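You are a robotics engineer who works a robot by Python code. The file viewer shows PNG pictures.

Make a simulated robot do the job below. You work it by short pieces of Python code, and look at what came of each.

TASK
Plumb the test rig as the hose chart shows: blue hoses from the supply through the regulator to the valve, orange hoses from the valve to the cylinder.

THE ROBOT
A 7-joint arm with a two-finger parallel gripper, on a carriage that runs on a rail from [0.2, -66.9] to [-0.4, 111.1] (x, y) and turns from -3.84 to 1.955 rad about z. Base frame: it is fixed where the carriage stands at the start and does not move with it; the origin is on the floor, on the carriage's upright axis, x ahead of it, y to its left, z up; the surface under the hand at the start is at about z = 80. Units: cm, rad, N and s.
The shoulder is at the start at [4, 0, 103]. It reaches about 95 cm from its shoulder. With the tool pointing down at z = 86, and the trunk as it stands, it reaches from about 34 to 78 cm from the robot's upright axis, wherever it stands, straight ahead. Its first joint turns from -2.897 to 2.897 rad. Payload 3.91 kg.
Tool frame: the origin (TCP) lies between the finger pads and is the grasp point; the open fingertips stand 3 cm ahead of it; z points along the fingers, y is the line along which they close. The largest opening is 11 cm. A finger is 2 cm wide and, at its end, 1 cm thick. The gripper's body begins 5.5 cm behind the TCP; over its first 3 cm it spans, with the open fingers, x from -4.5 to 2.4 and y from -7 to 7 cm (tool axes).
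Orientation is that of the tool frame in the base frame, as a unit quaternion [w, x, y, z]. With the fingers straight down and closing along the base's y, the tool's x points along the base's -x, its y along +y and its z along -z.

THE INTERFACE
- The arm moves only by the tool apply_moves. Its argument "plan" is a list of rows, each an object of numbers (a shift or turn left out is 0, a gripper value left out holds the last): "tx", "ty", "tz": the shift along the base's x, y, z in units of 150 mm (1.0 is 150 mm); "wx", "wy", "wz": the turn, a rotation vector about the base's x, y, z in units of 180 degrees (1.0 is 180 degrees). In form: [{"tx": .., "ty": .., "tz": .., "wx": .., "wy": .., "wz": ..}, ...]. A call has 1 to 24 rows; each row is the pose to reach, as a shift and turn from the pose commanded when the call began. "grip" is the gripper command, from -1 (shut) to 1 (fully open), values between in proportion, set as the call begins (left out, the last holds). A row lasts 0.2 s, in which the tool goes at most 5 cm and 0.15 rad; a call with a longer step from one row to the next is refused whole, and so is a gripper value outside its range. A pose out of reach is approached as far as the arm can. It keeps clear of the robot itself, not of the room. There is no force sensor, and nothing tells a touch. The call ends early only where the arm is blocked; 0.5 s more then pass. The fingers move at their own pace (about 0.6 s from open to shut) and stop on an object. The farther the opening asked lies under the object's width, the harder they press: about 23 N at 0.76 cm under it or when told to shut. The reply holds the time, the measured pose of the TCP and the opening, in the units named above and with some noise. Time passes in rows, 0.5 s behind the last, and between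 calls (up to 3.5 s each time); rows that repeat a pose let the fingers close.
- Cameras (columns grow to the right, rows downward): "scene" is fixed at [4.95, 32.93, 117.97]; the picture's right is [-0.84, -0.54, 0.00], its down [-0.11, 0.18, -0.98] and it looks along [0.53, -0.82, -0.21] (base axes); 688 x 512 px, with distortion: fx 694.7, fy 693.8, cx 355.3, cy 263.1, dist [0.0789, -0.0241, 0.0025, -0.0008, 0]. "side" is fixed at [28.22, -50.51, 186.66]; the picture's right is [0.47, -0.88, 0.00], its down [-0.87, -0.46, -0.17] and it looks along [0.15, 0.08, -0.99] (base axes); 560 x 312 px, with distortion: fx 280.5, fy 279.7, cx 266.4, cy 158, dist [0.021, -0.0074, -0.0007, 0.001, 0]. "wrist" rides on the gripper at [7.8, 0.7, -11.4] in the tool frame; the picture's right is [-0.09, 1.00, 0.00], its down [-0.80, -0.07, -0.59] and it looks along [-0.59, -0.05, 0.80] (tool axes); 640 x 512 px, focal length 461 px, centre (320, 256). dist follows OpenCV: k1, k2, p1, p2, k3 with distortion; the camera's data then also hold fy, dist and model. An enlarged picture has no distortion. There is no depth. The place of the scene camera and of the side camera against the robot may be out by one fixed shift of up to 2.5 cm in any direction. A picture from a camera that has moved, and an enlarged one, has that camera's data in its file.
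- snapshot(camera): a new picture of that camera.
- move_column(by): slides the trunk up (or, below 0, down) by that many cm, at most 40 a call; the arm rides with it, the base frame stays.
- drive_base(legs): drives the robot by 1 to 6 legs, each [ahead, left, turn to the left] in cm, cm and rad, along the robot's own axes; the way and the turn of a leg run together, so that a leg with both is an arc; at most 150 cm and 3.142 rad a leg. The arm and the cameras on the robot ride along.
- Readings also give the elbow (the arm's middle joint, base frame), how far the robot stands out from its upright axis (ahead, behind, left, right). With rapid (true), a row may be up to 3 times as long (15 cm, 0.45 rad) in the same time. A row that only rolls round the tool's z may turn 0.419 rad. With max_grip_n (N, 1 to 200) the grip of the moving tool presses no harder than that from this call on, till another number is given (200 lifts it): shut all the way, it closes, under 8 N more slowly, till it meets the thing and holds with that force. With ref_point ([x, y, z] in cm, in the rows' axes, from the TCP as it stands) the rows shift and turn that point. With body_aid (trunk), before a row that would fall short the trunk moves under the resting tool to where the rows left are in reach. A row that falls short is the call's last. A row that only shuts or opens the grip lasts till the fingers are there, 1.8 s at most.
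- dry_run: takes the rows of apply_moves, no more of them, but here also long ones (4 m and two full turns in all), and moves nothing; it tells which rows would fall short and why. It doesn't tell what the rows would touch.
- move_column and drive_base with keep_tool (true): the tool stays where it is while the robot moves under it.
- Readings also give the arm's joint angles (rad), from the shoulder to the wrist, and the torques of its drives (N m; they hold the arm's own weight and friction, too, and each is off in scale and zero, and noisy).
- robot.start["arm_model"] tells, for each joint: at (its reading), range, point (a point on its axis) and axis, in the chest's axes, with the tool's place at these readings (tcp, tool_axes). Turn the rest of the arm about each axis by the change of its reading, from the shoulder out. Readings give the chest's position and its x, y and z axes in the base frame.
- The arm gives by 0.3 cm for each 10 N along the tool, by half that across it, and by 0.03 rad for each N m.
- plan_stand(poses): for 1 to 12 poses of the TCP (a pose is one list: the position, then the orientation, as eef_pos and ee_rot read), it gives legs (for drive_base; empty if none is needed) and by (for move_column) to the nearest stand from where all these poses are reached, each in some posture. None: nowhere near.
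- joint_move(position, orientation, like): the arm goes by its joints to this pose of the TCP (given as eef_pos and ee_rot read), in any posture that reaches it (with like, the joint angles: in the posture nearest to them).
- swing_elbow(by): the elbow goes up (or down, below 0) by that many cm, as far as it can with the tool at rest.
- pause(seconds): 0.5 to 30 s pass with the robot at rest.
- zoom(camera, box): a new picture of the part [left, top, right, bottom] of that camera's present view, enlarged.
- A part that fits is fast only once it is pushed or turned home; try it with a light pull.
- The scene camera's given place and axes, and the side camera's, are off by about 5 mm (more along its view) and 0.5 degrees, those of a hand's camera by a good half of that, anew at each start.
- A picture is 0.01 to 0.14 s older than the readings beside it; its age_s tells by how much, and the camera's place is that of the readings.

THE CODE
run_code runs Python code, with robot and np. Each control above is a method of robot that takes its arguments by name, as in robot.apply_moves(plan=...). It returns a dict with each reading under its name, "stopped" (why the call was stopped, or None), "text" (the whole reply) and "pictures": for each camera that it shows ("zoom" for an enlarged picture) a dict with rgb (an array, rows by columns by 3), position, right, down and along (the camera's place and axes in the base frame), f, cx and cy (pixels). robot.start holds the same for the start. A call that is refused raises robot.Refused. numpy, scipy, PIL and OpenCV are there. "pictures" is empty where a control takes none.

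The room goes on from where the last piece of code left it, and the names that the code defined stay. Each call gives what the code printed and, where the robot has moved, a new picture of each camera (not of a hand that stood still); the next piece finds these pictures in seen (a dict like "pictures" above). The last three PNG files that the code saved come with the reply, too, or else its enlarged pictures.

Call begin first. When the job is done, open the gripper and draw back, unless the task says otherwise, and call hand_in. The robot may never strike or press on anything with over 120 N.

Request:
begin()

```text
The code runs in /workdir/runs/start0.
clock: 0.0
eef_pos: [36.95, -17.0, 113.17]
ee_rot: [0.0, 0.0, 1.0, 0.0]
width: 10.99
joint angles: [0.103, -0.058, -0.356, 1.937, -0.021, 1.258, -0.454]
joint torques: [0.32, -7.92, -0.05, -8.09, -0.04, 0.08, 0.02]
elbow: [5.25, -1.31, 140.99]
trunk travel left (down, up): [-47.5, 11.5]
robot x, y, heading: [0.23, 0.12, 0.004]
stands out: [42.2, 20.9, 132.1, 88.0]
chest position: [0.05, -0.06, 103.02]
chest axes: [[1.0, 0.0, 0.0], [0.0, 1.0, 0.0], [0.0, 0.0, 1.0]]
at 0 s; pictures: scene, wrist, side
```

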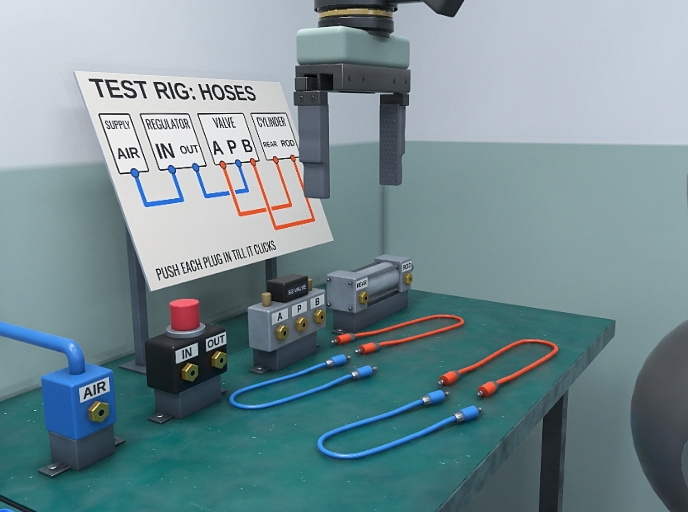

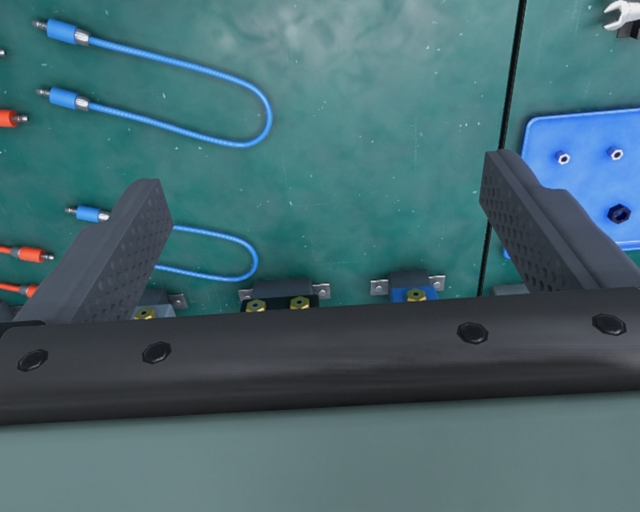

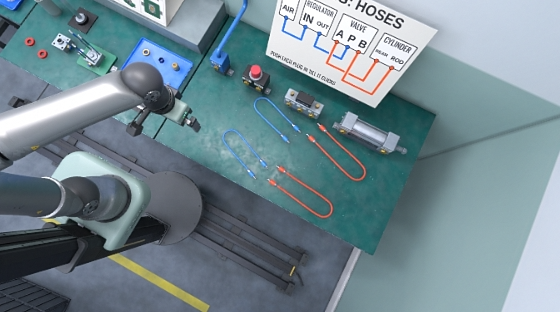

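```python
import json
from PIL import Image
print(robot.start.keys())
print(robot.start['arm_model'])
for k,v in robot.start['pictures'].items():
    print(k,{a:b for a,b in v.items() if a!='rgb'})
z=robot.zoom(camera='scene',box=[70,60,350,300])
Image.fromarray(z['pictures']['zoom']['rgb']).save('a.png')
z=robot.zoom(camera='scene',box=[230,240,430,390])
Image.fromarray(z['pictures']['zoom']['rgb']).save('b.png')
z=robot.zoom(camera='side',box=[190,20,430,230])
Image.fromarray(z['pictures']['zoom']['rgb']).save('c.png')
print(z['text'])
print({a:b for a,b in z['pictures']['zoom'].items() if a!='rgb'})
```

```text
dict_keys(['stopped', 'text', 'clock', 'eef_pos', 'ee_rot', 'width', 'joint angles', 'joint torques', 'elbow', 'trunk travel left (down, up)', 'robot x, y, heading', 'stands out', 'chest position', 'chest axes', 'pictures', 'arm_model'])
{'at': [0.10367, -0.05829, -0.35675, 1.93784, -0.02129, 1.25856, -0.45344], 'range': [[-2.86234, 2.86234], [-1.46608, 2.05949], [-2.56563, 2.56563], [0.03491, 2.56563], [-2.86234, 2.86234], [-2.00713, 2.00713], [-3.00197, 3.00197]], 'point': [[4.0, 0.0, -16.0], [4.0, 0.0, 0.0], [3.34, 0.07, 11.38], [5.18, -1.45, 38.14], [16.04, -6.83, 38.2], [36.98, -17.03, 30.68], [36.98, -17.03, 23.68]], 'axis': [[0.0, 0.0, -1.0], [0.1036, 0.9946, 0.0], [-0.058, 0.006, 0.9983], [0.4438, 0.8959, 0.0204], [0.8555, -0.4168, -0.3072], [0.438, 0.899, 0.0001], [0.0, 0.0001, -1.0]], 'slides': [False, False, False, False, False, False, False], 'tcp': [36.98, -17.03, 10.18], 'tool_axes': [[-1.0, 0.0, 0.0], [0.0, 1.0, 0.0001], [0.0, 0.0001, -1.0]]}
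scene {'position': array([  4.95,  32.93, 117.97]), 'right': array([-0.8404, -0.542 ,  0.    ]), 'down': array([-0.1145,  0.1776, -0.9774]), 'along': array([ 0.5298, -0.8214, -0.2113]), 'f': 694.7, 'cx': 355.3, 'cy': 263.1, 'fy': 693.8, 'dist': array([ 0.0789, -0.0241,  0.0025, -0.0008,  0.    ]), 'model': 'radial', 'age_s': 0.036}
wrist {'position': array([ 29.25, -16.1 , 124.49]), 'right': array([8.730e-02, 9.962e-01, 1.000e-04]), 'down': array([ 0.8016, -0.0703,  0.5937]), 'along': array([ 0.5915, -0.0518, -0.8047]), 'f': 461.4, 'cx': 320.0, 'cy': 256.0, 'age_s': 0.036}
side {'position': array([ 28.22, -50.51, 186.66]), 'right': array([ 0.469 , -0.8832,  0.    ]), 'down': array([-0.8703, -0.4621, -0.1701]), 'along': array([ 0.1502,  0.0798, -0.9854]), 'f': 280.5, 'cx': 266.4, 'cy': 158.0, 'fy': 279.7, 'dist': array([ 0.021 , -0.0074, -0.0007,  0.001 ,  0.    ]), 'model': 'radial', 'age_s': 0.053}
1.49 times; it has an f, cx and cy of its own
{'position': array([ 28.22, -50.51, 186.66]), 'right': array([ 0.469 , -0.8832,  0.    ]), 'down': array([-0.8703, -0.4621, -0.1701]), 'along': array([ 0.1502,  0.0798, -0.9854]), 'f': 417.2, 'cx': 216.0, 'cy': 204.4, 'age_s': 0.053}
at 0 s; pictures: a.png, b.png, c.png
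```

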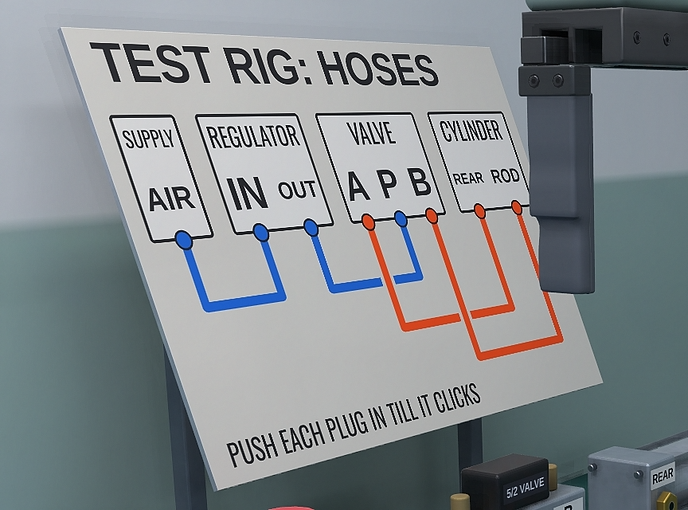

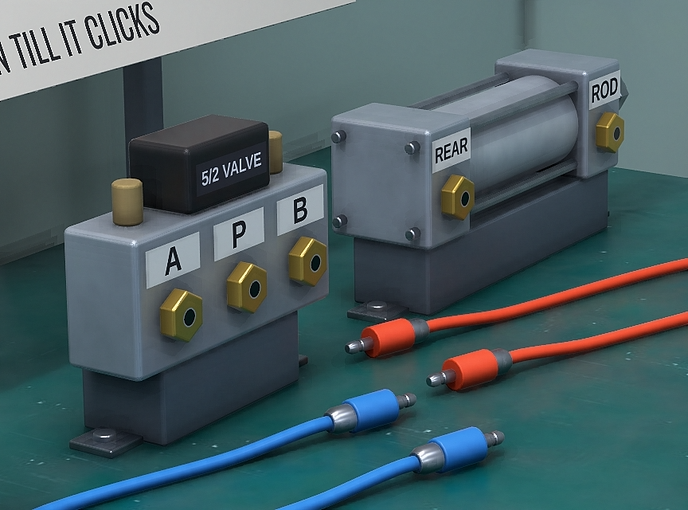

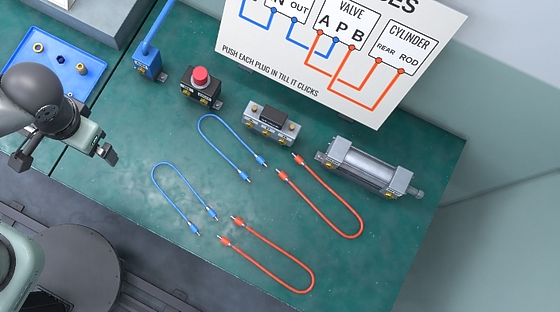

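```python
import cv2
from scipy.spatial.transform import Rotation as Rot
def ray(p,u,v):
    f=p['f']; fy=p.get('fy',f)
    if 'dist' in p:
        K=np.array([[f,0,p['cx']],[0,fy,p['cy']],[0,0,1.]])
        x,y=cv2.undistortPoints(np.array([[[u,v]]],float),K,np.array(p['dist'],float))[0,0]
    else:
        x=(u-p['cx'])/f; y=(v-p['cy'])/fy
    d=x*np.array(p['right'])+y*np.array(p['down'])+np.array(p['along'])
    return np.array(p['position'],float),d/np.linalg.norm(d)
def onz(p,u,v,z):
    o,d=ray(p,u,v); return o+d*(z-o[2])/d[2]
def onx(p,u,v,x):
    o,d=ray(p,u,v); return o+d*(x-o[0])/d[0]
def tri(obs):
    A=np.zeros((3,3));b=np.zeros(3);rs=[]
    for p,u,v in obs:
        o,d=ray(p,u,v);M=np.eye(3)-np.outer(d,d);A+=M;b+=M@o;rs.append((o,d))
    X=np.linalg.solve(A,b)
    return X,[round(float(np.linalg.norm(np.cross(X-o,d))),2) for o,d in rs]
def proj(p,X):
    X=np.array(X,float)-p['position']
    c=np.array([X@p['right'],X@p['down'],X@p['along']])
    x,y=c[0]/c[2],c[1]/c[2]
    if 'dist' in p:
        k1,k2,p1,p2,k3=p['dist'];r2=x*x+y*y;g=1+k1*r2+k2*r2**2+k3*r2**3
        x,y=x*g+2*p1*x*y+p2*(r2+2*x*x),y*g+p1*(r2+2*y*y)+2*p2*x*y
    return np.array([p['cx']+p['f']*x,p['cy']+p.get('fy',p['f'])*y])
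np.set_printoptions(precision=2,suppress=True)
S=robot.start['pictures']['scene'];D=robot.start['pictures']['side'];W=robot.start['pictures']['wrist']
print('AIR',tri([(S,101,411),(W,416,296)]))
print('IN',tri([(S,192,372),(W,300,302)]))
print('OUT',tri([(S,221,359),(W,255,305)]))
print('A',tri([(S,284,332),(W,144,314)]))
print('blue1 near tip',tri([(S,481,410),(W,35,22)]))
print('blue1 far tip',tri([(S,447,393),(W,39,91)]))
print('blue2 near tip',tri([(S,377,368),(W,66,210)]))
for n,(u,v) in dict(AIR=(101,411),IN=(192,372),OUT=(221,359),A=(284,332),P=(304,324),B=(321,316),REAR=(365,298),ROD=(409,279)).items():
    print(n,onz(S,u,v,87.5))
for n,(u,v) in dict(b1n=(481,410),b1f=(447,393),b2n=(377,368),b2f=(351,357),o1n=(477,395),o1f=(439,383),o2n=(354,352),o2f=(331,342),bl1=(319,445),bl2=(231,400),ol1=(556,346),ol2=(463,320)).items():
    print(n,onz(S,u,v,81))
for (u,v) in [(375,254),(437,114),(245,178),(150,135)]: print(onz(D,u,v,80))
```

```text
AIR (array([62.07, -8.82, 88.37]), [0.21, 0.21])
IN (array([ 61.77, -20.92,  88.55]), [0.28, 0.28])
OUT (array([ 61.72, -25.65,  88.66]), [0.31, 0.31])
A (array([ 61.62, -37.53,  88.91]), [0.22, 0.22])
blue1 near tip (array([ 34.05, -39.35,  83.8 ]), [0.02, 0.02])
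blue1 far tip (array([ 39.29, -41.29,  84.02]), [0.03, 0.03])
blue2 near tip (array([ 50.97, -43.88,  84.02]), [0.01, 0.01])
AIR [ 64.16 -10.16  87.5 ]
IN [ 64.31 -23.02  87.5 ]
OUT [ 64.53 -28.16  87.5 ]
A [ 64.73 -41.08  87.5 ]
P [ 64.65 -45.66  87.5 ]
B [ 64.94 -50.37  87.5 ]
REAR [ 64.89 -63.01  87.5 ]
ROD [ 65.23 -79.11  87.5 ]
b1n [ 36.41 -45.28  81.  ]
b1f [ 42.36 -47.87  81.  ]
b2n [ 55.08 -50.72  81.  ]
b2f [ 60.9 -52.6  81. ]
o1n [ 38.73 -49.46  81.  ]
o1f [ 44.83 -50.47  81.  ]
o2n [ 61.76 -54.77  81.  ]
o2f [ 67.61 -56.83  81.  ]
bl1 [ 48.11 -26.38  81.  ]
bl2 [ 65.24 -30.44  81.  ]
ol1 [ 36.07 -75.14  81.  ]
ol2 [ 54.53 -80.16  81.  ]
[ 31.63 -93.23  80.  ]
[ 91.44 -92.84  80.  ]
[ 33.8  -38.31  80.  ]
[31.22  2.55 80.  ]
at 0 s; pictures: none, as the robot has not moved
```

```python
def q2R(q): return Rot.from_quat([q[1],q[2],q[3],q[0]])
def R2q(R):
    q=R.as_quat(); return [q[3],q[0],q[1],q[2]]
last=robot.start
views=[]
def show(r):
    print('t',r['clock'],'pos',r['eef_pos'],'rot',r['ee_rot'],'w',r['width'],'stopped',r['stopped'])
    print('  q',r['joint angles'],'elbow',r['elbow'],'base',r['robot x, y, heading'],'chest',r['chest position'])
def snap(cam='wrist',name=None):
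    r=robot.snapshot(camera=cam)
    p=r['pictures'][cam]
    if name: Image.fromarray(p['rgb']).save(name)
    return r,p
r=robot.drive_base(legs=[[0,-28,0]])
show(r);print(r['text']);last=r
r,p=snap();print(r.keys());views.append(p)
```

```text
t 2.1 pos [37.14, -45.37, 113.3] rot [0.0, 0.0, 1.0, 0.0] w 10.99 stopped None
  q [0.103, -0.058, -0.356, 1.937, -0.021, 1.258, -0.454] elbow [5.37, -29.91, 141.25] base [0.0, -27.98, 0.001] chest [0.13, -28.27, 102.98]
clock: 2.1
eef_pos: [37.14, -45.37, 113.3]
ee_rot: [0.0, 0.0, 1.0, 0.0]
width: 10.99
joint angles: [0.103, -0.058, -0.356, 1.937, -0.021, 1.258, -0.454]
joint torques: [0.55, -8.15, -0.09, -7.99, -0.09, 0.05, 0.0]
elbow: [5.37, -29.91, 141.25]
trunk travel left (down, up): [-47.5, 11.5]
robot x, y, heading: [0.0, -27.98, 0.001]
stands out: [42.2, 20.9, 160.3, 59.7]
chest position: [0.13, -28.27, 102.98]
chest axes: [[1.0, 0.0, 0.0], [0.0, 1.0, 0.0001], [0.0, -0.0001, 1.0]]
dict_keys(['stopped', 'text', 'taken', 'pictures'])
at 2 s; pictures: scene, wrist, side
```

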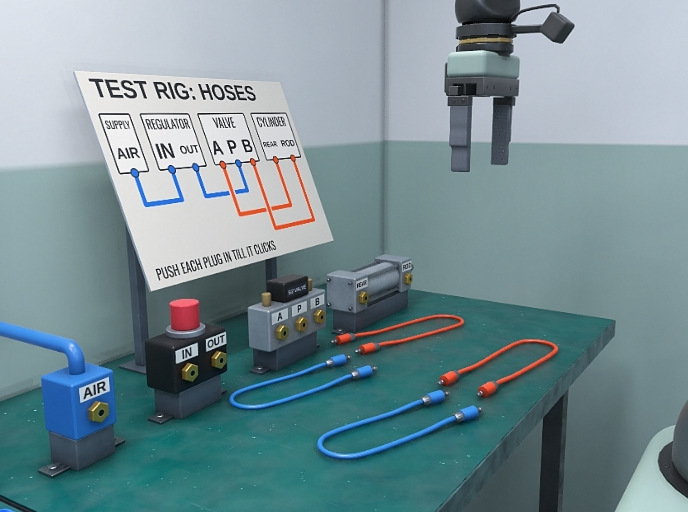

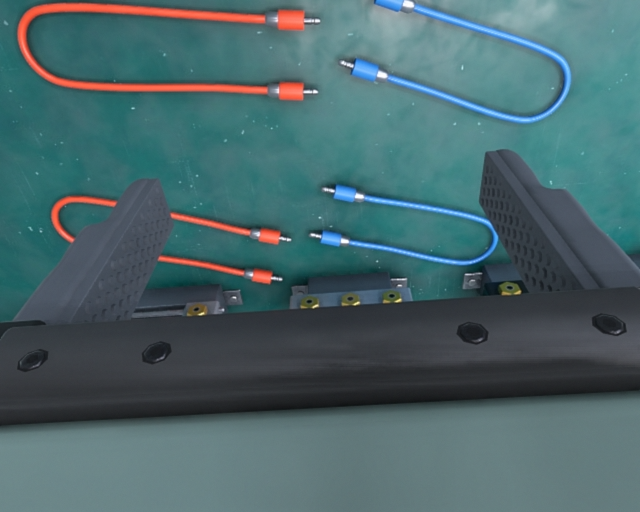

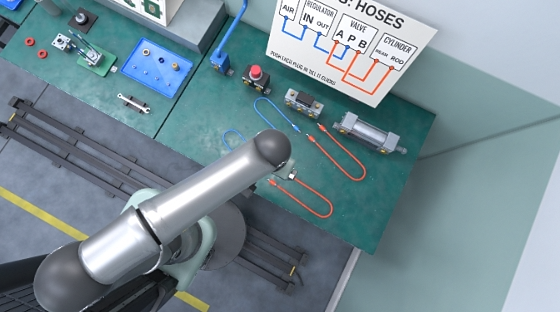

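```python
R0=q2R([0,0,1,0])
cmd={'p':np.array(last['eef_pos'],float),'R':R0}
def rows_to(wps,step=3.0,astep=0.12):
    rows=[];p0,Rr0=cmd['p'],cmd['R'];pa,Ra=p0,Rr0
    for pb,Rb in wps:
        pb=np.array(pb,float);rv=(Rb*Ra.inv()).as_rotvec()
        n=max(1,int(np.ceil(max(np.linalg.norm(pb-pa)/step,np.linalg.norm(rv)/astep)-1e-9)))
        for i in range(1,n+1):
            rows.append((pa+(pb-pa)*i/n,Rot.from_rotvec(rv*i/n)*Ra))
        pa,Ra=pb,Rb
    return rows
def mkplan(rows):
    pl=[]
    for p,R in rows:
        d=(p-cmd['p'])/15;w=(R*cmd['R'].inv()).as_rotvec()/np.pi
        pl.append(dict(tx=float(d[0]),ty=float(d[1]),tz=float(d[2]),wx=float(w[0]),wy=float(w[1]),wz=float(w[2])))
    return pl
def run_rows(rows,grip=None,verbose=True,**kw):
    global last
    while rows:
        ch,rows=rows[:24],rows[24:]
        a=dict(plan=mkplan(ch),**kw)
        if grip is not None: a['grip']=float(grip)
        r=robot.apply_moves(**a);last=r
        cmd['p'],cmd['R']=ch[-1]
        if r['stopped']:
            print('STOPPED',r['text']);cmd['p']=np.array(r['eef_pos'],float);cmd['R']=q2R(r['ee_rot']);break
    if verbose:
        print('pos',r['eef_pos'],'err',np.array(r['eef_pos'])-cmd['p'],'rerr(deg)',np.degrees((q2R(r['ee_rot'])*cmd['R'].inv()).as_rotvec()),'w',r['width'],'q',r['joint angles'])
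    return r
def go(p=None,R=None,step=3.0,astep=0.12,grip=None,hold=0,**kw):
    p=cmd['p'] if p is None else np.array(p,float);R=cmd['R'] if R is None else R
    rows=rows_to([(p,R)],step,astep);rows+= [rows[-1]]*hold
    return run_rows(rows,grip,**kw)
def dry(wps):
    r=robot.dry_run(plan=mkplan([(np.array(p,float),R) for p,R in wps]));print(r['text']);return r
def RT(yaw=0,pitch=0,roll=0):
    # pitch>0: fingers lean forward (+x at yaw 0); degrees
    return Rot.from_euler('z',yaw,degrees=True)*Rot.from_euler('x',roll,degrees=True)*Rot.from_euler('y',-pitch,degrees=True)*R0
print(RT(0,30).apply([0,0,1]))
dry([([44,-45,104],RT(0,0)),([46,-45,102],RT(0,25)),([46,-62,102],RT(0,25)),([46,-75,102],RT(0,25)),([46,-25,102],RT(0,25)),([46,-10,102],RT(0,25))])
r=go([44,-45,104],RT(0,0));print(r['text']);print(r['pictures'].keys())
```

```text
[ 0.5   0.   -0.87]
every row is in reach
pos [43.81, -44.86, 103.76] err [-0.19  0.14 -0.24] rerr(deg) [0.   0.11 0.  ] w 10.99 q [0.098, 0.183, -0.333, 1.943, 0.07, 1.028, -0.461]
clock: 3.4
eef_pos: [43.81, -44.86, 103.76]
ee_rot: [-0.001, 0.0, 1.0, 0.0]
width: 10.99
joint angles: [0.098, 0.183, -0.333, 1.943, 0.07, 1.028, -0.461]
joint torques: [0.64, -12.3, -0.47, -7.41, -0.05, -0.03, -0.06]
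elbow: [14.3, -30.35, 139.8]
joints allow a turn about the tool's z of: [4.538, -2.618]
trunk travel left (down, up): [-47.5, 11.5]
robot x, y, heading: [-0.04, -27.92, -0.003]
stands out: [49.3, 20.9, 160.4, 59.7]
chest position: [0.11, -28.32, 102.98]
chest axes: [[1.0, 0.0, 0.0002], [0.0, 1.0, 0.0], [-0.0002, 0.0, 1.0]]
dict_keys([])
at 3 s; pictures: scene, wrist, side
```

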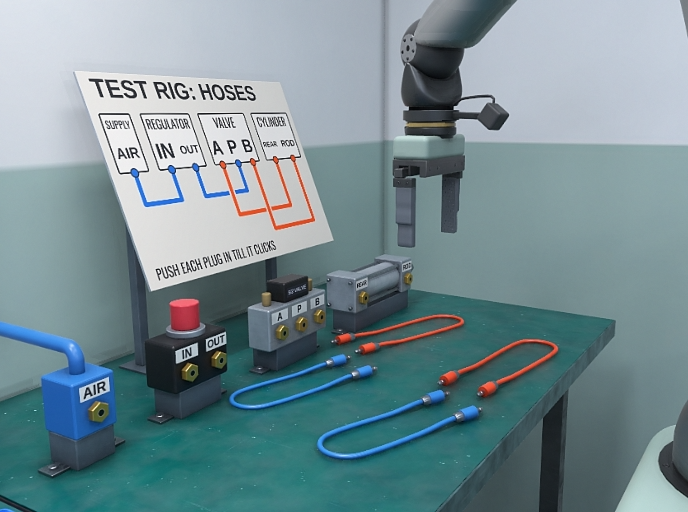

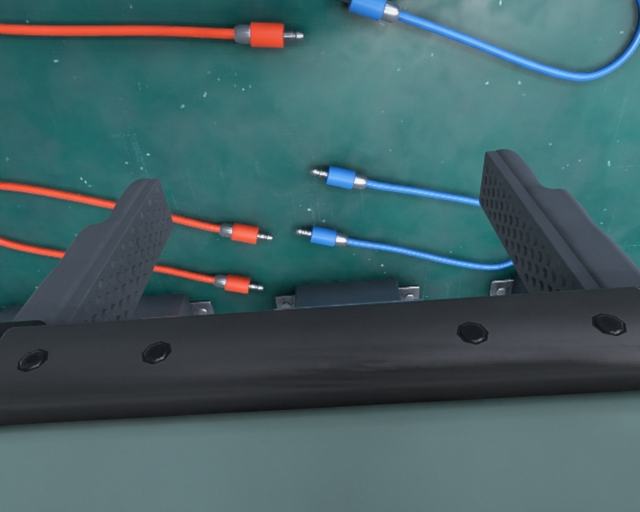

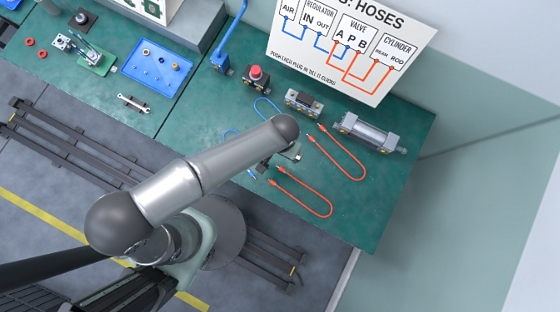

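```python
V=[]
def view(name=None):
    r=robot.pause(seconds=0.5)
    s=robot.snapshot(camera='wrist');p=dict(s['pictures']['wrist'])
    p['eef']=np.array(r['eef_pos']);p['rot']=r['ee_rot'];p['cmd']=(cmd['p'].copy(),cmd['R']);p['q']=r['joint angles'];p['base']=r['robot x, y, heading']
    V.append(p)
    if name: Image.fromarray(p['rgb']).save(name)
    return p
view()
go([47,-43,100],RT(0,28));p=view('a.png');print(p['position'],p['eef'])
go([47,-60,100],RT(0,28));p=view('b.png');print(p['position'],p['eef'])
go([47,-72,100],RT(0,28));p=view('c.png');print(p['position'],p['eef'])
```

```text
pos [47.06, -43.15, 99.95] err [ 0.06 -0.15 -0.05] rerr(deg) [-0.11  0.12 -0.03] w 10.99 q [0.195, 0.112, -0.23, 2.231, 0.567, 0.41, -0.899]
[ 34.88 -42.26 106.39] [ 47.05 -43.14  99.96]
pos [47.03, -59.73, 99.78] err [ 0.03  0.27 -0.22] rerr(deg) [-0.08  0.23 -0.14] w 10.99 q [0.522, 0.333, -0.279, 1.937, 0.74, 0.651, -1.318]
[ 34.66 -58.87 106.27] [ 47.03 -59.74  99.77]
pos [46.86, -71.78, 99.85] err [-0.14  0.22 -0.15] rerr(deg) [0.   0.23 0.  ] w 10.99 q [0.689, 0.545, -0.319, 1.611, 0.764, 0.857, -1.414]
[ 34.6  -70.98 106.24] [ 46.87 -71.76  99.81]
at 10 s; pictures: scene, wrist, side, a.png, b.png, c.png
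```

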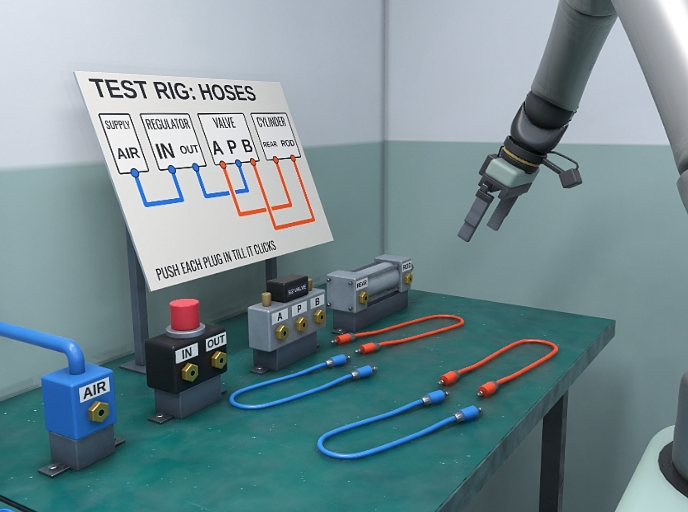

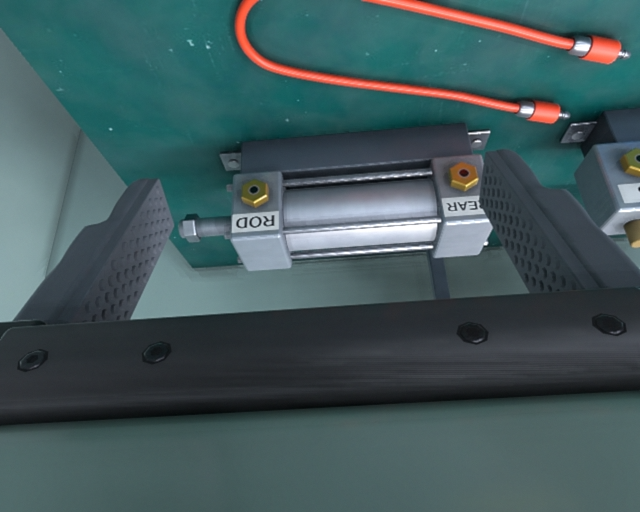

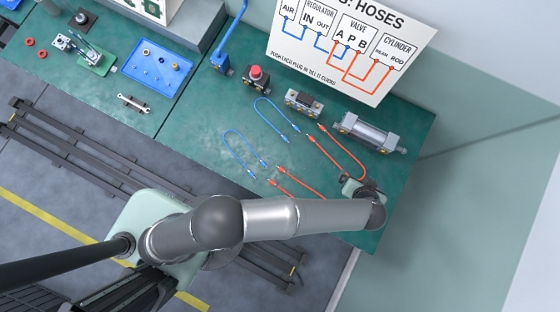

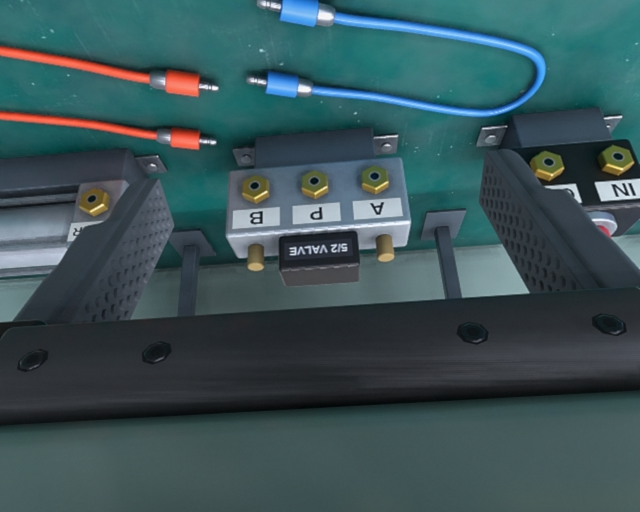

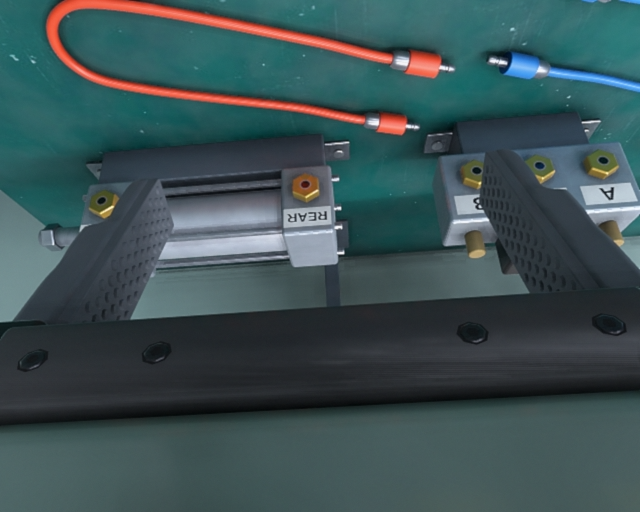

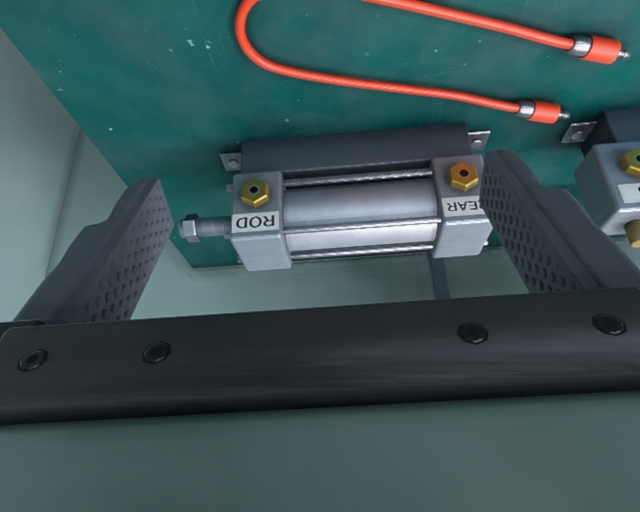

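```python
go([47,-50,100],RT(0,28),step=4)
go([47,-32,100],RT(0,28),step=4);p=view('a.png');print(p['position'],p['eef'])
go([47,-22,100],RT(0,28));p=view('b.png');print(p['position'],p['eef'])
go([47,-13,100],RT(0,28));p=view('c.png');print(p['position'],p['eef'])
```

```text
pos [46.85, -49.99, 99.98] err [-0.15  0.01 -0.02] rerr(deg) [-0.19  0.12 -0.17] w 10.99 q [0.351, 0.187, -0.248, 2.131, 0.665, 0.504, -1.121]
pos [46.99, -31.85, 99.84] err [-0.01  0.15 -0.16] rerr(deg) [-0.22  0.12 -0.06] w 10.99 q [-0.051, 0.045, -0.157, 2.314, 0.18, 0.302, -0.264]
[ 34.93 -31.06 106.25] [ 47.01 -31.87  99.81]
pos [46.78, -21.66, 100.03] err [-0.22  0.34  0.03] rerr(deg) [-0.08  0.23 -0.14] w 10.99 q [-0.283, 0.049, -0.089, 2.304, -0.283, 0.325, 0.442]
[ 34.59 -20.92 106.37] [ 46.78 -21.65 100.04]
pos [46.86, -12.76, 99.97] err [-0.14  0.24 -0.03] rerr(deg) [-0.08  0.23 -0.14] w 10.99 q [-0.473, 0.117, -0.033, 2.22, -0.518, 0.41, 0.88]
[ 34.66 -11.8  106.33] [ 46.87 -12.77  99.95]
at 17 s; pictures: scene, wrist, side, a.png, b.png, c.png
```

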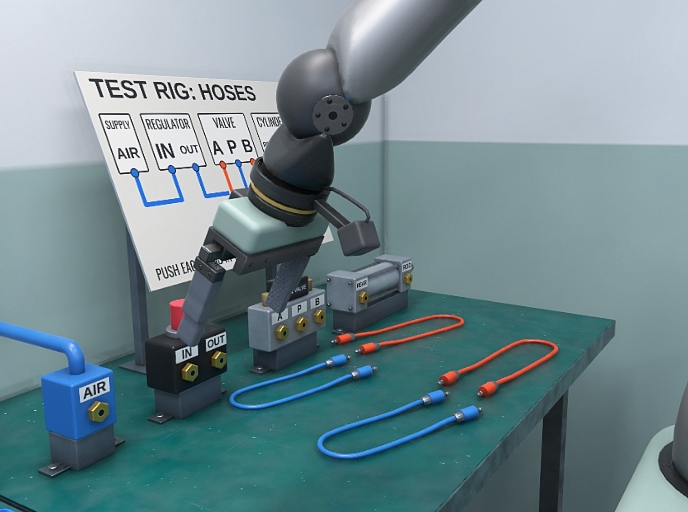

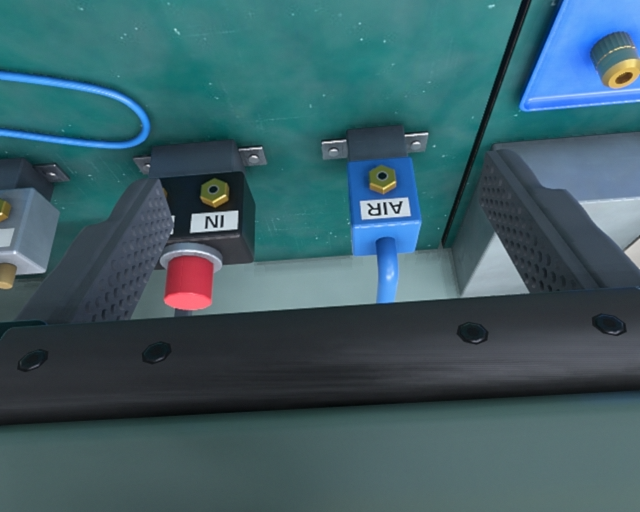

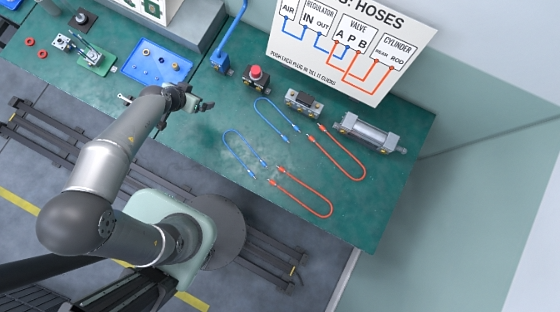

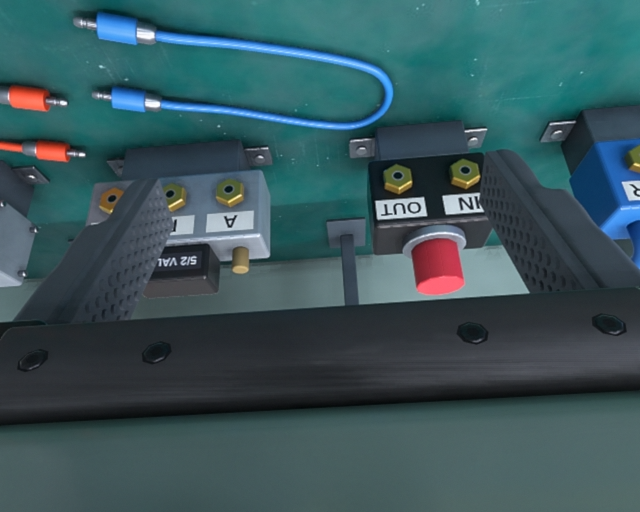

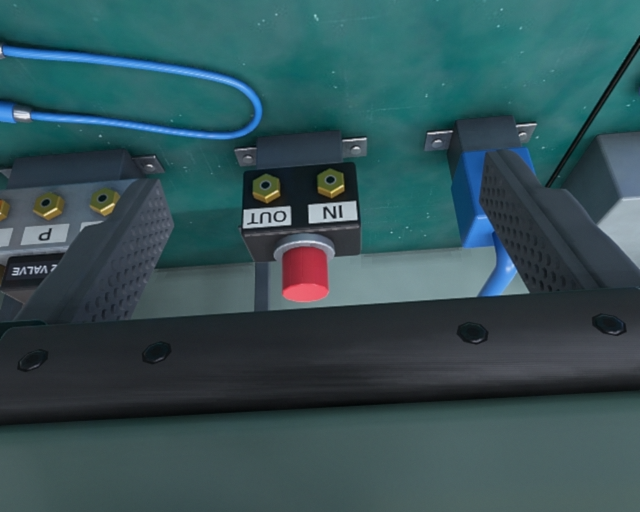

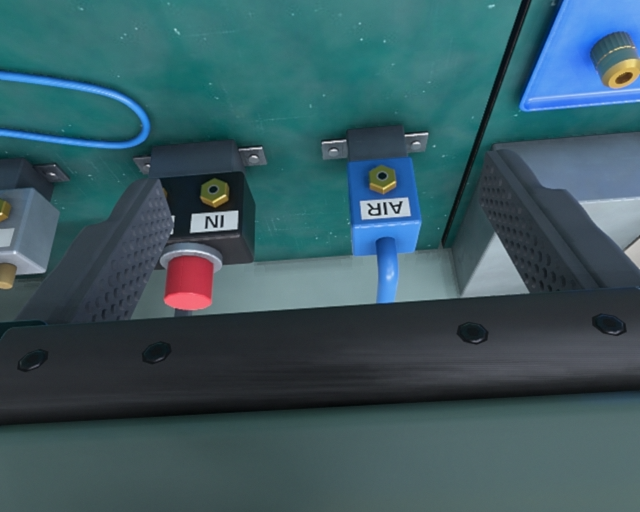

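```python
print(len(V))
obs=dict(
 AIR=[(6,382,176)],
 IN=[(1,617,156),(4,465,170),(5,330,180),(6,213,189)],
 OUT=[(1,547,161),(4,397,175),(5,265,184)],
 A=[(1,375,176),(2,603,160),(4,228,187),(5,101,199)],
 P=[(1,314,180),(2,541,165),(4,169,191),(5,44,203)],
 B=[(1,254,185),(2,478,170),(4,108,197)],
 REAR=[(1,91,199),(2,306,184),(3,464,173)],
 ROD=[(2,101,200),(3,253,188)],
 b2f_tip=[(0,297,232),(1,247,79),(2,488,59),(4,92,95)],
 b2n_tip=[(0,311,172),(1,257,3),(4,74,21)],
 o2f_tip=[(0,263,288),(1,216,142),(2,419,127),(4,85,155)],
 o2n_tip=[(0,272,238),(1,218,88),(2,454,69),(4,67,102)],
)
for k,o in obs.items():
    if len(o)>1: print(k,tri([(V[i],u,v) for i,u,v in o]))
print(onx(V[6],382,176,63.5))
```

```text
7
IN (array([ 64.07, -21.59,  85.72]), [0.06, 0.09, 0.03, 0.11])
OUT (array([ 64.12, -26.65,  85.68]), [0.03, 0.07, 0.1])
A (array([ 63.66, -39.49,  86.08]), [0.08, 0.03, 0.09, 0.05])
P (array([ 63.54, -44.02,  86.13]), [0.08, 0.05, 0.1, 0.06])
B (array([ 63.26, -48.63,  86.36]), [0.05, 0.02, 0.04])
REAR (array([ 63.96, -61.53,  85.97]), [0.08, 0.15, 0.09])
ROD (array([ 64.27, -77.75,  85.67]), [0.03, 0.03])
b2f_tip (array([ 58.19, -48.12,  81.  ]), [0.1, 0.02, 0.12, 0.06])
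b2n_tip (array([ 52.62, -46.28,  80.94]), [0.03, 0.05, 0.04])
o2f_tip (array([ 64.4 , -52.11,  81.03]), [0.02, 0.0, 0.08, 0.06])
o2n_tip (array([ 58.73, -50.35,  80.96]), [0.04, 0.05, 0.05, 0.03])
[63.5  -8.55 86.02]
at 17 s; pictures: none, as the robot has not moved
```

```python
def ortho(p,z,xr=(28,72),yr=(-90,0),s=10):
    xs=np.arange(xr[1],xr[0],-1/s);ys=np.arange(yr[1],yr[0],-1/s)
    X,Y=np.meshgrid(xs,ys,indexing='ij')
    P=np.stack([X,Y,np.full_like(X,z)],-1)-p['position']
    c=np.stack([P@p['right'],P@p['down'],P@p['along']],-1)
    x,y=c[...,0]/c[...,2],c[...,1]/c[...,2]
    if 'dist' in p:
        k1,k2,p1,p2,k3=p['dist'];r2=x*x+y*y;g=1+k1*r2+k2*r2**2+k3*r2**3
        x,y=x*g+2*p1*x*y+p2*(r2+2*x*x),y*g+p1*(r2+2*y*y)+2*p2*x*y
    u=(p['cx']+p['f']*x).astype(np.float32);v=(p['cy']+p.get('fy',p['f'])*y).astype(np.float32)
    im=cv2.remap(np.ascontiguousarray(p['rgb']),u,v,cv2.INTER_CUBIC)
    for xx in range(int(np.ceil(xr[0]/10)*10),int(xr[1]),10):
        r=int((xr[1]-xx)*s);cv2.line(im,(0,r),(im.shape[1],r),(255,255,0),1);cv2.putText(im,str(xx),(2,r-2),0,0.4,(255,255,0))
    for yy in range(int(np.ceil(yr[0]/10)*10),int(yr[1]),10):
        c_=int((yr[1]-yy)*s);cv2.line(im,(c_,0),(c_,im.shape[0]),(255,255,0),1);cv2.putText(im,str(yy),(c_+2,12),0,0.4,(255,255,0))
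    return im
z=robot.zoom(camera='side',box=[200,70,400,230])['pictures']['zoom']
Image.fromarray(ortho(z,80.6)).save('a.png')
Image.fromarray(ortho(views[0],80.6)).save('b.png')
Image.fromarray(ortho(W,80.6)).save('c.png')
```

```text
at 17 s; pictures: a.png, b.png, c.png
```

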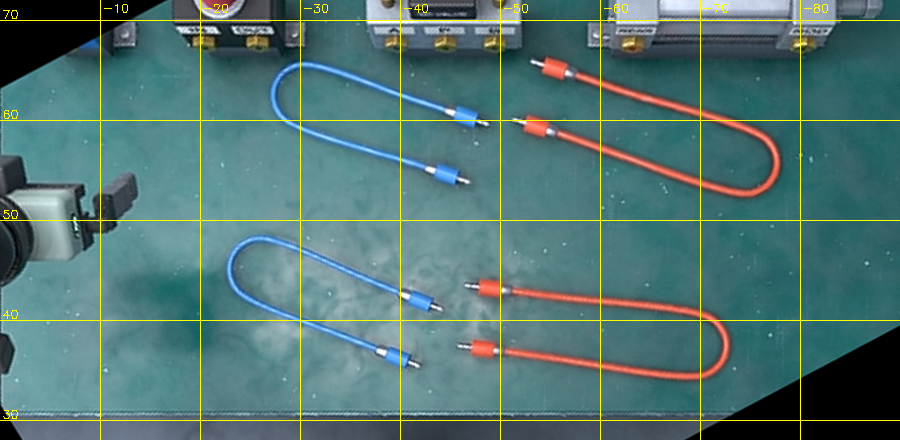

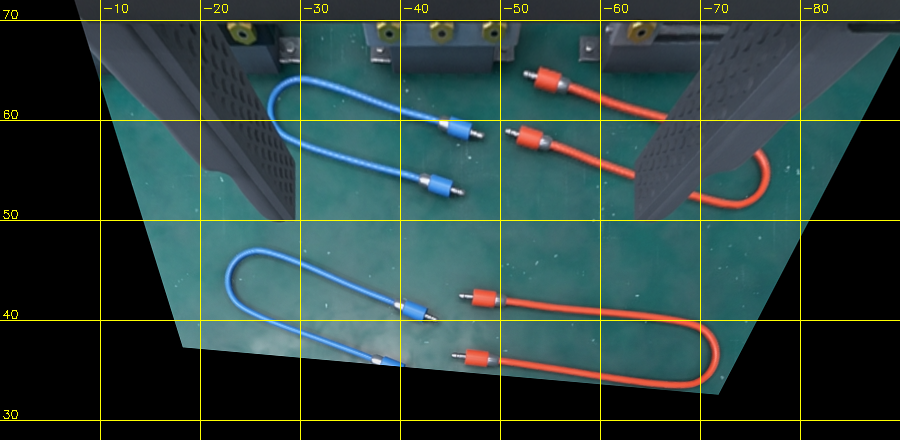

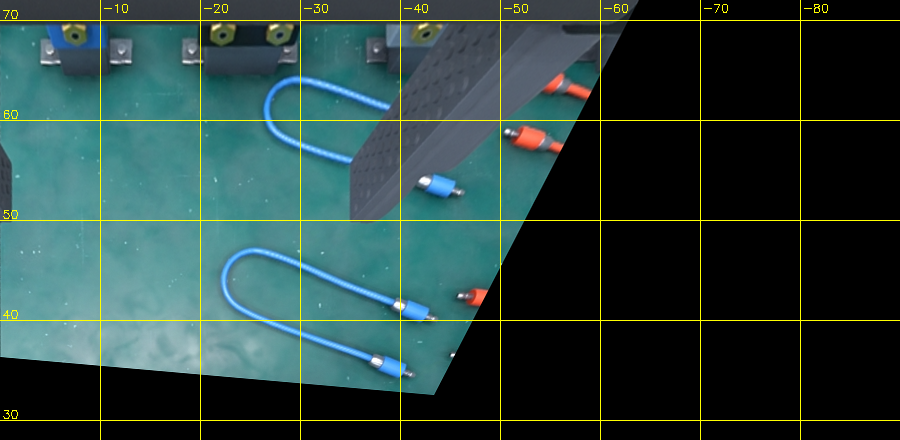

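```python
print('knob top',tri([(V[5],305,291),(V[4],440,282),(V[6],187,299)]))
print('valve solenoid top front L',tri([(V[1],279,268),(V[4],138,280)]))
print('valve solenoid top front R',tri([(V[1],360,262),(V[4],208,275)]))
print('valve silencer',tri([(V[1],255,267),(V[2],476,254)]))
print('valve body top front B corner',tri([(V[1],226,236),(V[2],451,219)]))
print('cyl top front corner',tri([(V[2],335,229),(V[3],489,216)]))
print('knob by scene',tri([(S,184,303),(V[5],305,291)]))
print('pipe bend',onx(S,70,345,66), onx(S,0,329,66))
z=robot.zoom(camera='wrist',box=[330,130,437,215]);Image.fromarray(z['pictures']['zoom']['rgb']).save('a.png');print(z['text'])
z=robot.zoom(camera='scene',box=[400,350,515,436]);Image.fromarray(z['pictures']['zoom']['rgb']).save('b.png');print(z['text'])
z=robot.zoom(camera='scene',box=[0,300,240,480]);Image.fromarray(z['pictures']['zoom']['rgb']).save('c.png');print(z['text'])
```

```text
knob top (array([ 67.32, -24.1 ,  93.38]), [0.06, 0.03, 0.05])
valve solenoid top front L (array([ 67.1 , -47.31,  91.63]), [0.03, 0.03])
valve solenoid top front R (array([ 65.26, -41.13,  92.44]), [0.03, 0.03])
valve silencer (array([ 66.44, -49.05,  91.66]), [0.01, 0.01])
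valve body top front B corner (array([ 64.57, -50.91,  89.7 ]), [0.12, 0.12])
cyl top front corner (array([ 67.04, -59.44,  88.21]), [0.09, 0.09])
knob by scene (array([ 65.66, -23.84,  94.91]), [0.78, 0.78])
pipe bend [66.   -8.51 94.84] [66.   -1.7  98.38]
5.98 times; it has an f, cx and cy of its own
5.96 times; it has an f, cx and cy of its own
2.85 times; it has an f, cx and cy of its own
at 17 s; pictures: a.png, b.png, c.png
```

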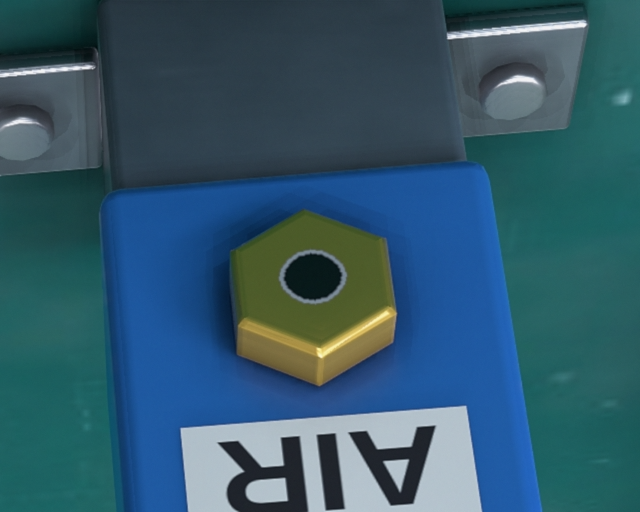

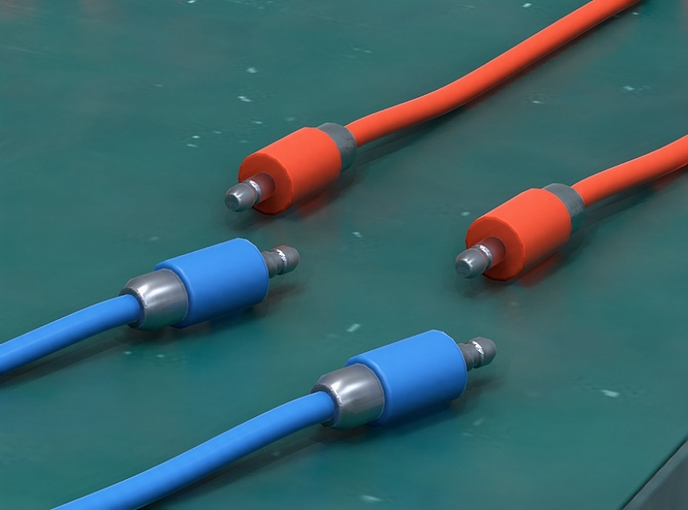

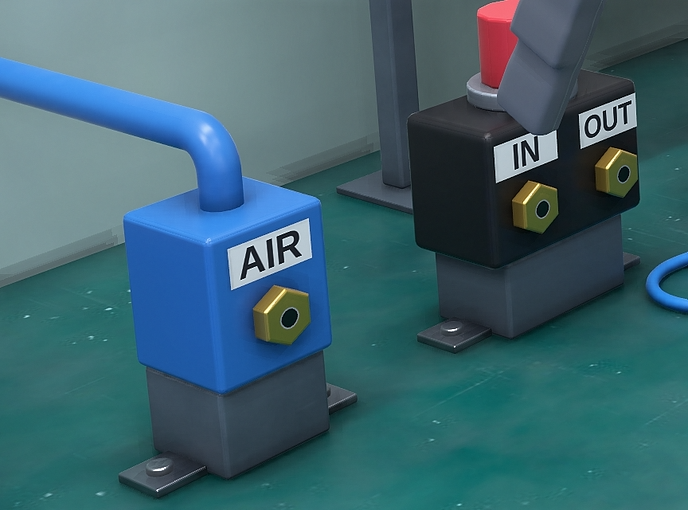

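```python
dry([([46,-30,100],RT(0,10)),([45,-38,96],RT(0,10)),([45,-38,96],RT(50,10)),([45,-38,96],RT(90,10)),([45,-38,96],RT(0,10)),([44,-42,96],RT(-55,15)),([42,-44,95],RT(-108,20))])
go([46,-30,100],RT(0,10),step=4)
go([47,-40,97],RT(0,5));view()
go([47,-40,97],RT(50,10));view()
go([47,-40,97],RT(90,10));view('a.png')
go([47,-42,97],RT(0,10))
go([46,-44,96],RT(-55,15));view('b.png')
go([44,-44,95],RT(-108,20));view()
```

```text
every row is in reach
pos [45.75, -29.83, 100.09] err [-0.25  0.17  0.09] rerr(deg) [ 0.1  -0.21  0.12] w 10.99 q [-0.058, 0.112, -0.106, 2.154, 0.037, 0.7, -0.077]
pos [46.7, -39.7, 96.94] err [-0.3   0.3  -0.06] rerr(deg) [-0.24 -0.04  0.33] w 10.99 q [0.119, 0.258, -0.173, 2.053, 0.098, 0.75, -0.356]
pos [46.89, -39.99, 96.84] err [-0.11  0.01 -0.16] rerr(deg) [ 0.   -0.01  0.25] w 10.99 q [0.311, 0.274, -0.031, 2.039, 0.244, 0.782, -1.388]
pos [46.85, -39.92, 96.76] err [-0.15  0.08 -0.24] rerr(deg) [ 0.07 -0.01  0.16] w 10.99 q [0.414, 0.325, 0.087, 1.962, 0.173, 0.92, -2.014]
pos [46.78, -41.97, 96.89] err [-0.22  0.03 -0.11] rerr(deg) [ 0.22 -0.21  0.13] w 10.99 q [0.152, 0.244, -0.206, 2.087, 0.185, 0.658, -0.489]
pos [45.94, -43.99, 95.84] err [-0.06  0.01 -0.16] rerr(deg) [-0.07  0.   -0.15] w 10.99 q [-0.18, 0.274, -0.522, 2.133, -0.045, 0.562, 0.686]
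pos [43.94, -43.9, 94.83] err [-0.06  0.1  -0.17] rerr(deg) [ 0.18 -0.23  0.02] w 10.99 q [-0.494, 0.443, -0.843, 2.07, -0.03, 0.768, 1.606]
at 33 s; pictures: scene, wrist, side, a.png, b.png
```

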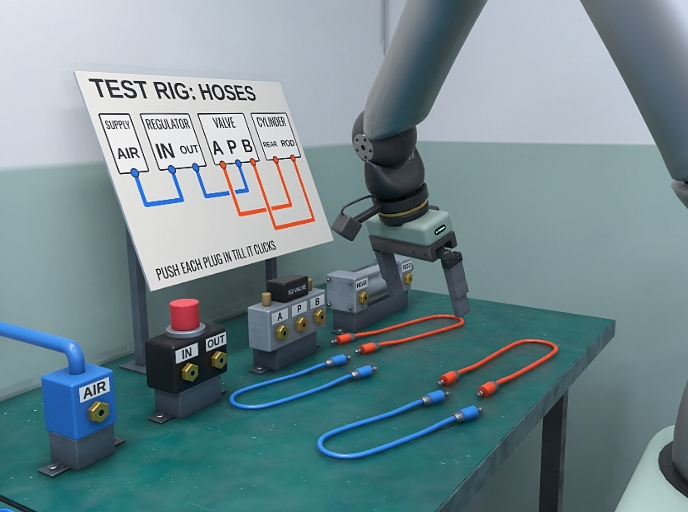

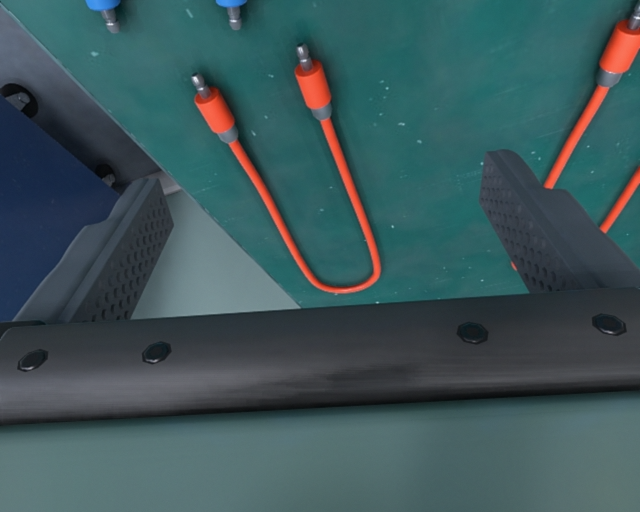

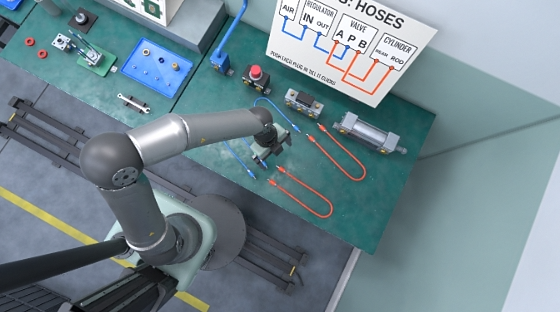

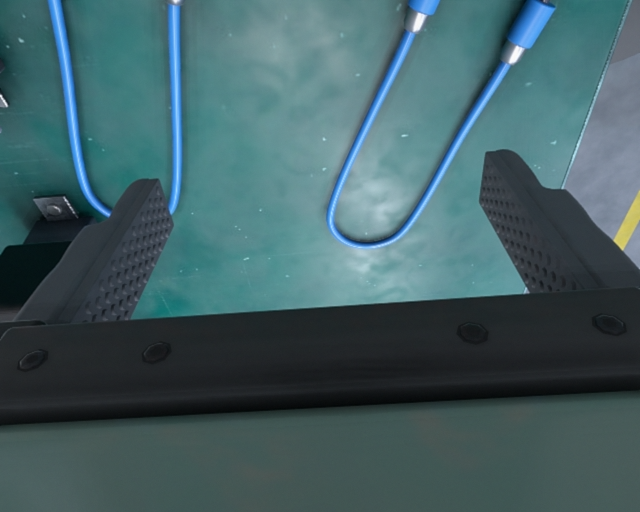

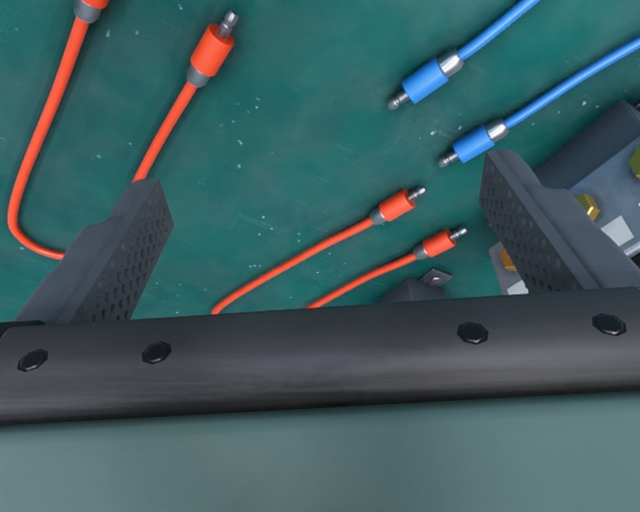

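```python
go([45,-35,96],RT(-108,20));view()
go([43,-37,89],RT(-108,20));view()
def specks(p):
    g=cv2.cvtColor(p['rgb'],cv2.COLOR_RGB2GRAY).astype(np.float32)
    rgb=p['rgb'].astype(np.float32)
    bg=cv2.medianBlur(p['rgb'],15).astype(np.float32)
    green=((bg[...,1]-bg[...,0])>22)&((bg[...,1]-bg[...,2])>-6)
    green=cv2.erode(green.astype(np.uint8),np.ones((13,13)))>0
    d=cv2.GaussianBlur(g,(0,0),0.9)-cv2.GaussianBlur(g,(0,0),3)
    mx=cv2.dilate(d,np.ones((7,7)))
    out=[]
    for v,u in zip(*np.nonzero((d==mx)&(d>6)&green)):
        if u<5 or v<5 or u>634 or v>300: continue
        c=rgb[v,u]
        if c[0]>c[1]+5 or c[2]>c[1]+25: continue
        w=np.clip(d[v-3:v+4,u-3:u+4]-0.35*d[v,u],0,None);yy,xx=np.mgrid[-3:4,-3:4]
        out.append((u+(w*xx).sum()/w.sum(),v+(w*yy).sum()/w.sum(),d[v,u]))
    return np.array(out)
SP=[specks(p) for p in V]
import matplotlib;matplotlib.use('Agg');import matplotlib.pyplot as plt
plt.figure(figsize=(14,8))
for i,(p,s) in enumerate(zip(V,SP)):
    P=np.array([onz(p,u,v,80.1) for u,v,_ in s]);plt.scatter(-P[:,1],P[:,0],s=8,label=str(i));print(i,len(s),end='; ')
plt.axis('equal');plt.xlim(0,90);plt.ylim(28,75);plt.legend();plt.tight_layout();plt.savefig('a.png',dpi=80)
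```

```text
pos [44.63, -35.05, 95.96] err [-0.37 -0.05 -0.04] rerr(deg) [ 0.02 -0.17  0.19] w 10.99 q [-0.707, 0.415, -0.843, 2.065, -0.045, 0.862, 1.808]
pos [43.09, -36.83, 89.07] err [0.09 0.17 0.07] rerr(deg) [ 0.03 -0.14  0.34] w 10.99 q [-0.607, 0.525, -0.773, 2.168, 0.03, 0.649, 1.751]
Traceback (most recent call last):
  File "code11", line 21, in <module>
    import matplotlib;matplotlib.use('Agg');import matplotlib.pyplot as plt
    ^^^^^^^^^^^^^^^^^
ModuleNotFoundError: No module named 'matplotlib'
at 37 s; pictures: scene, wrist, side
```

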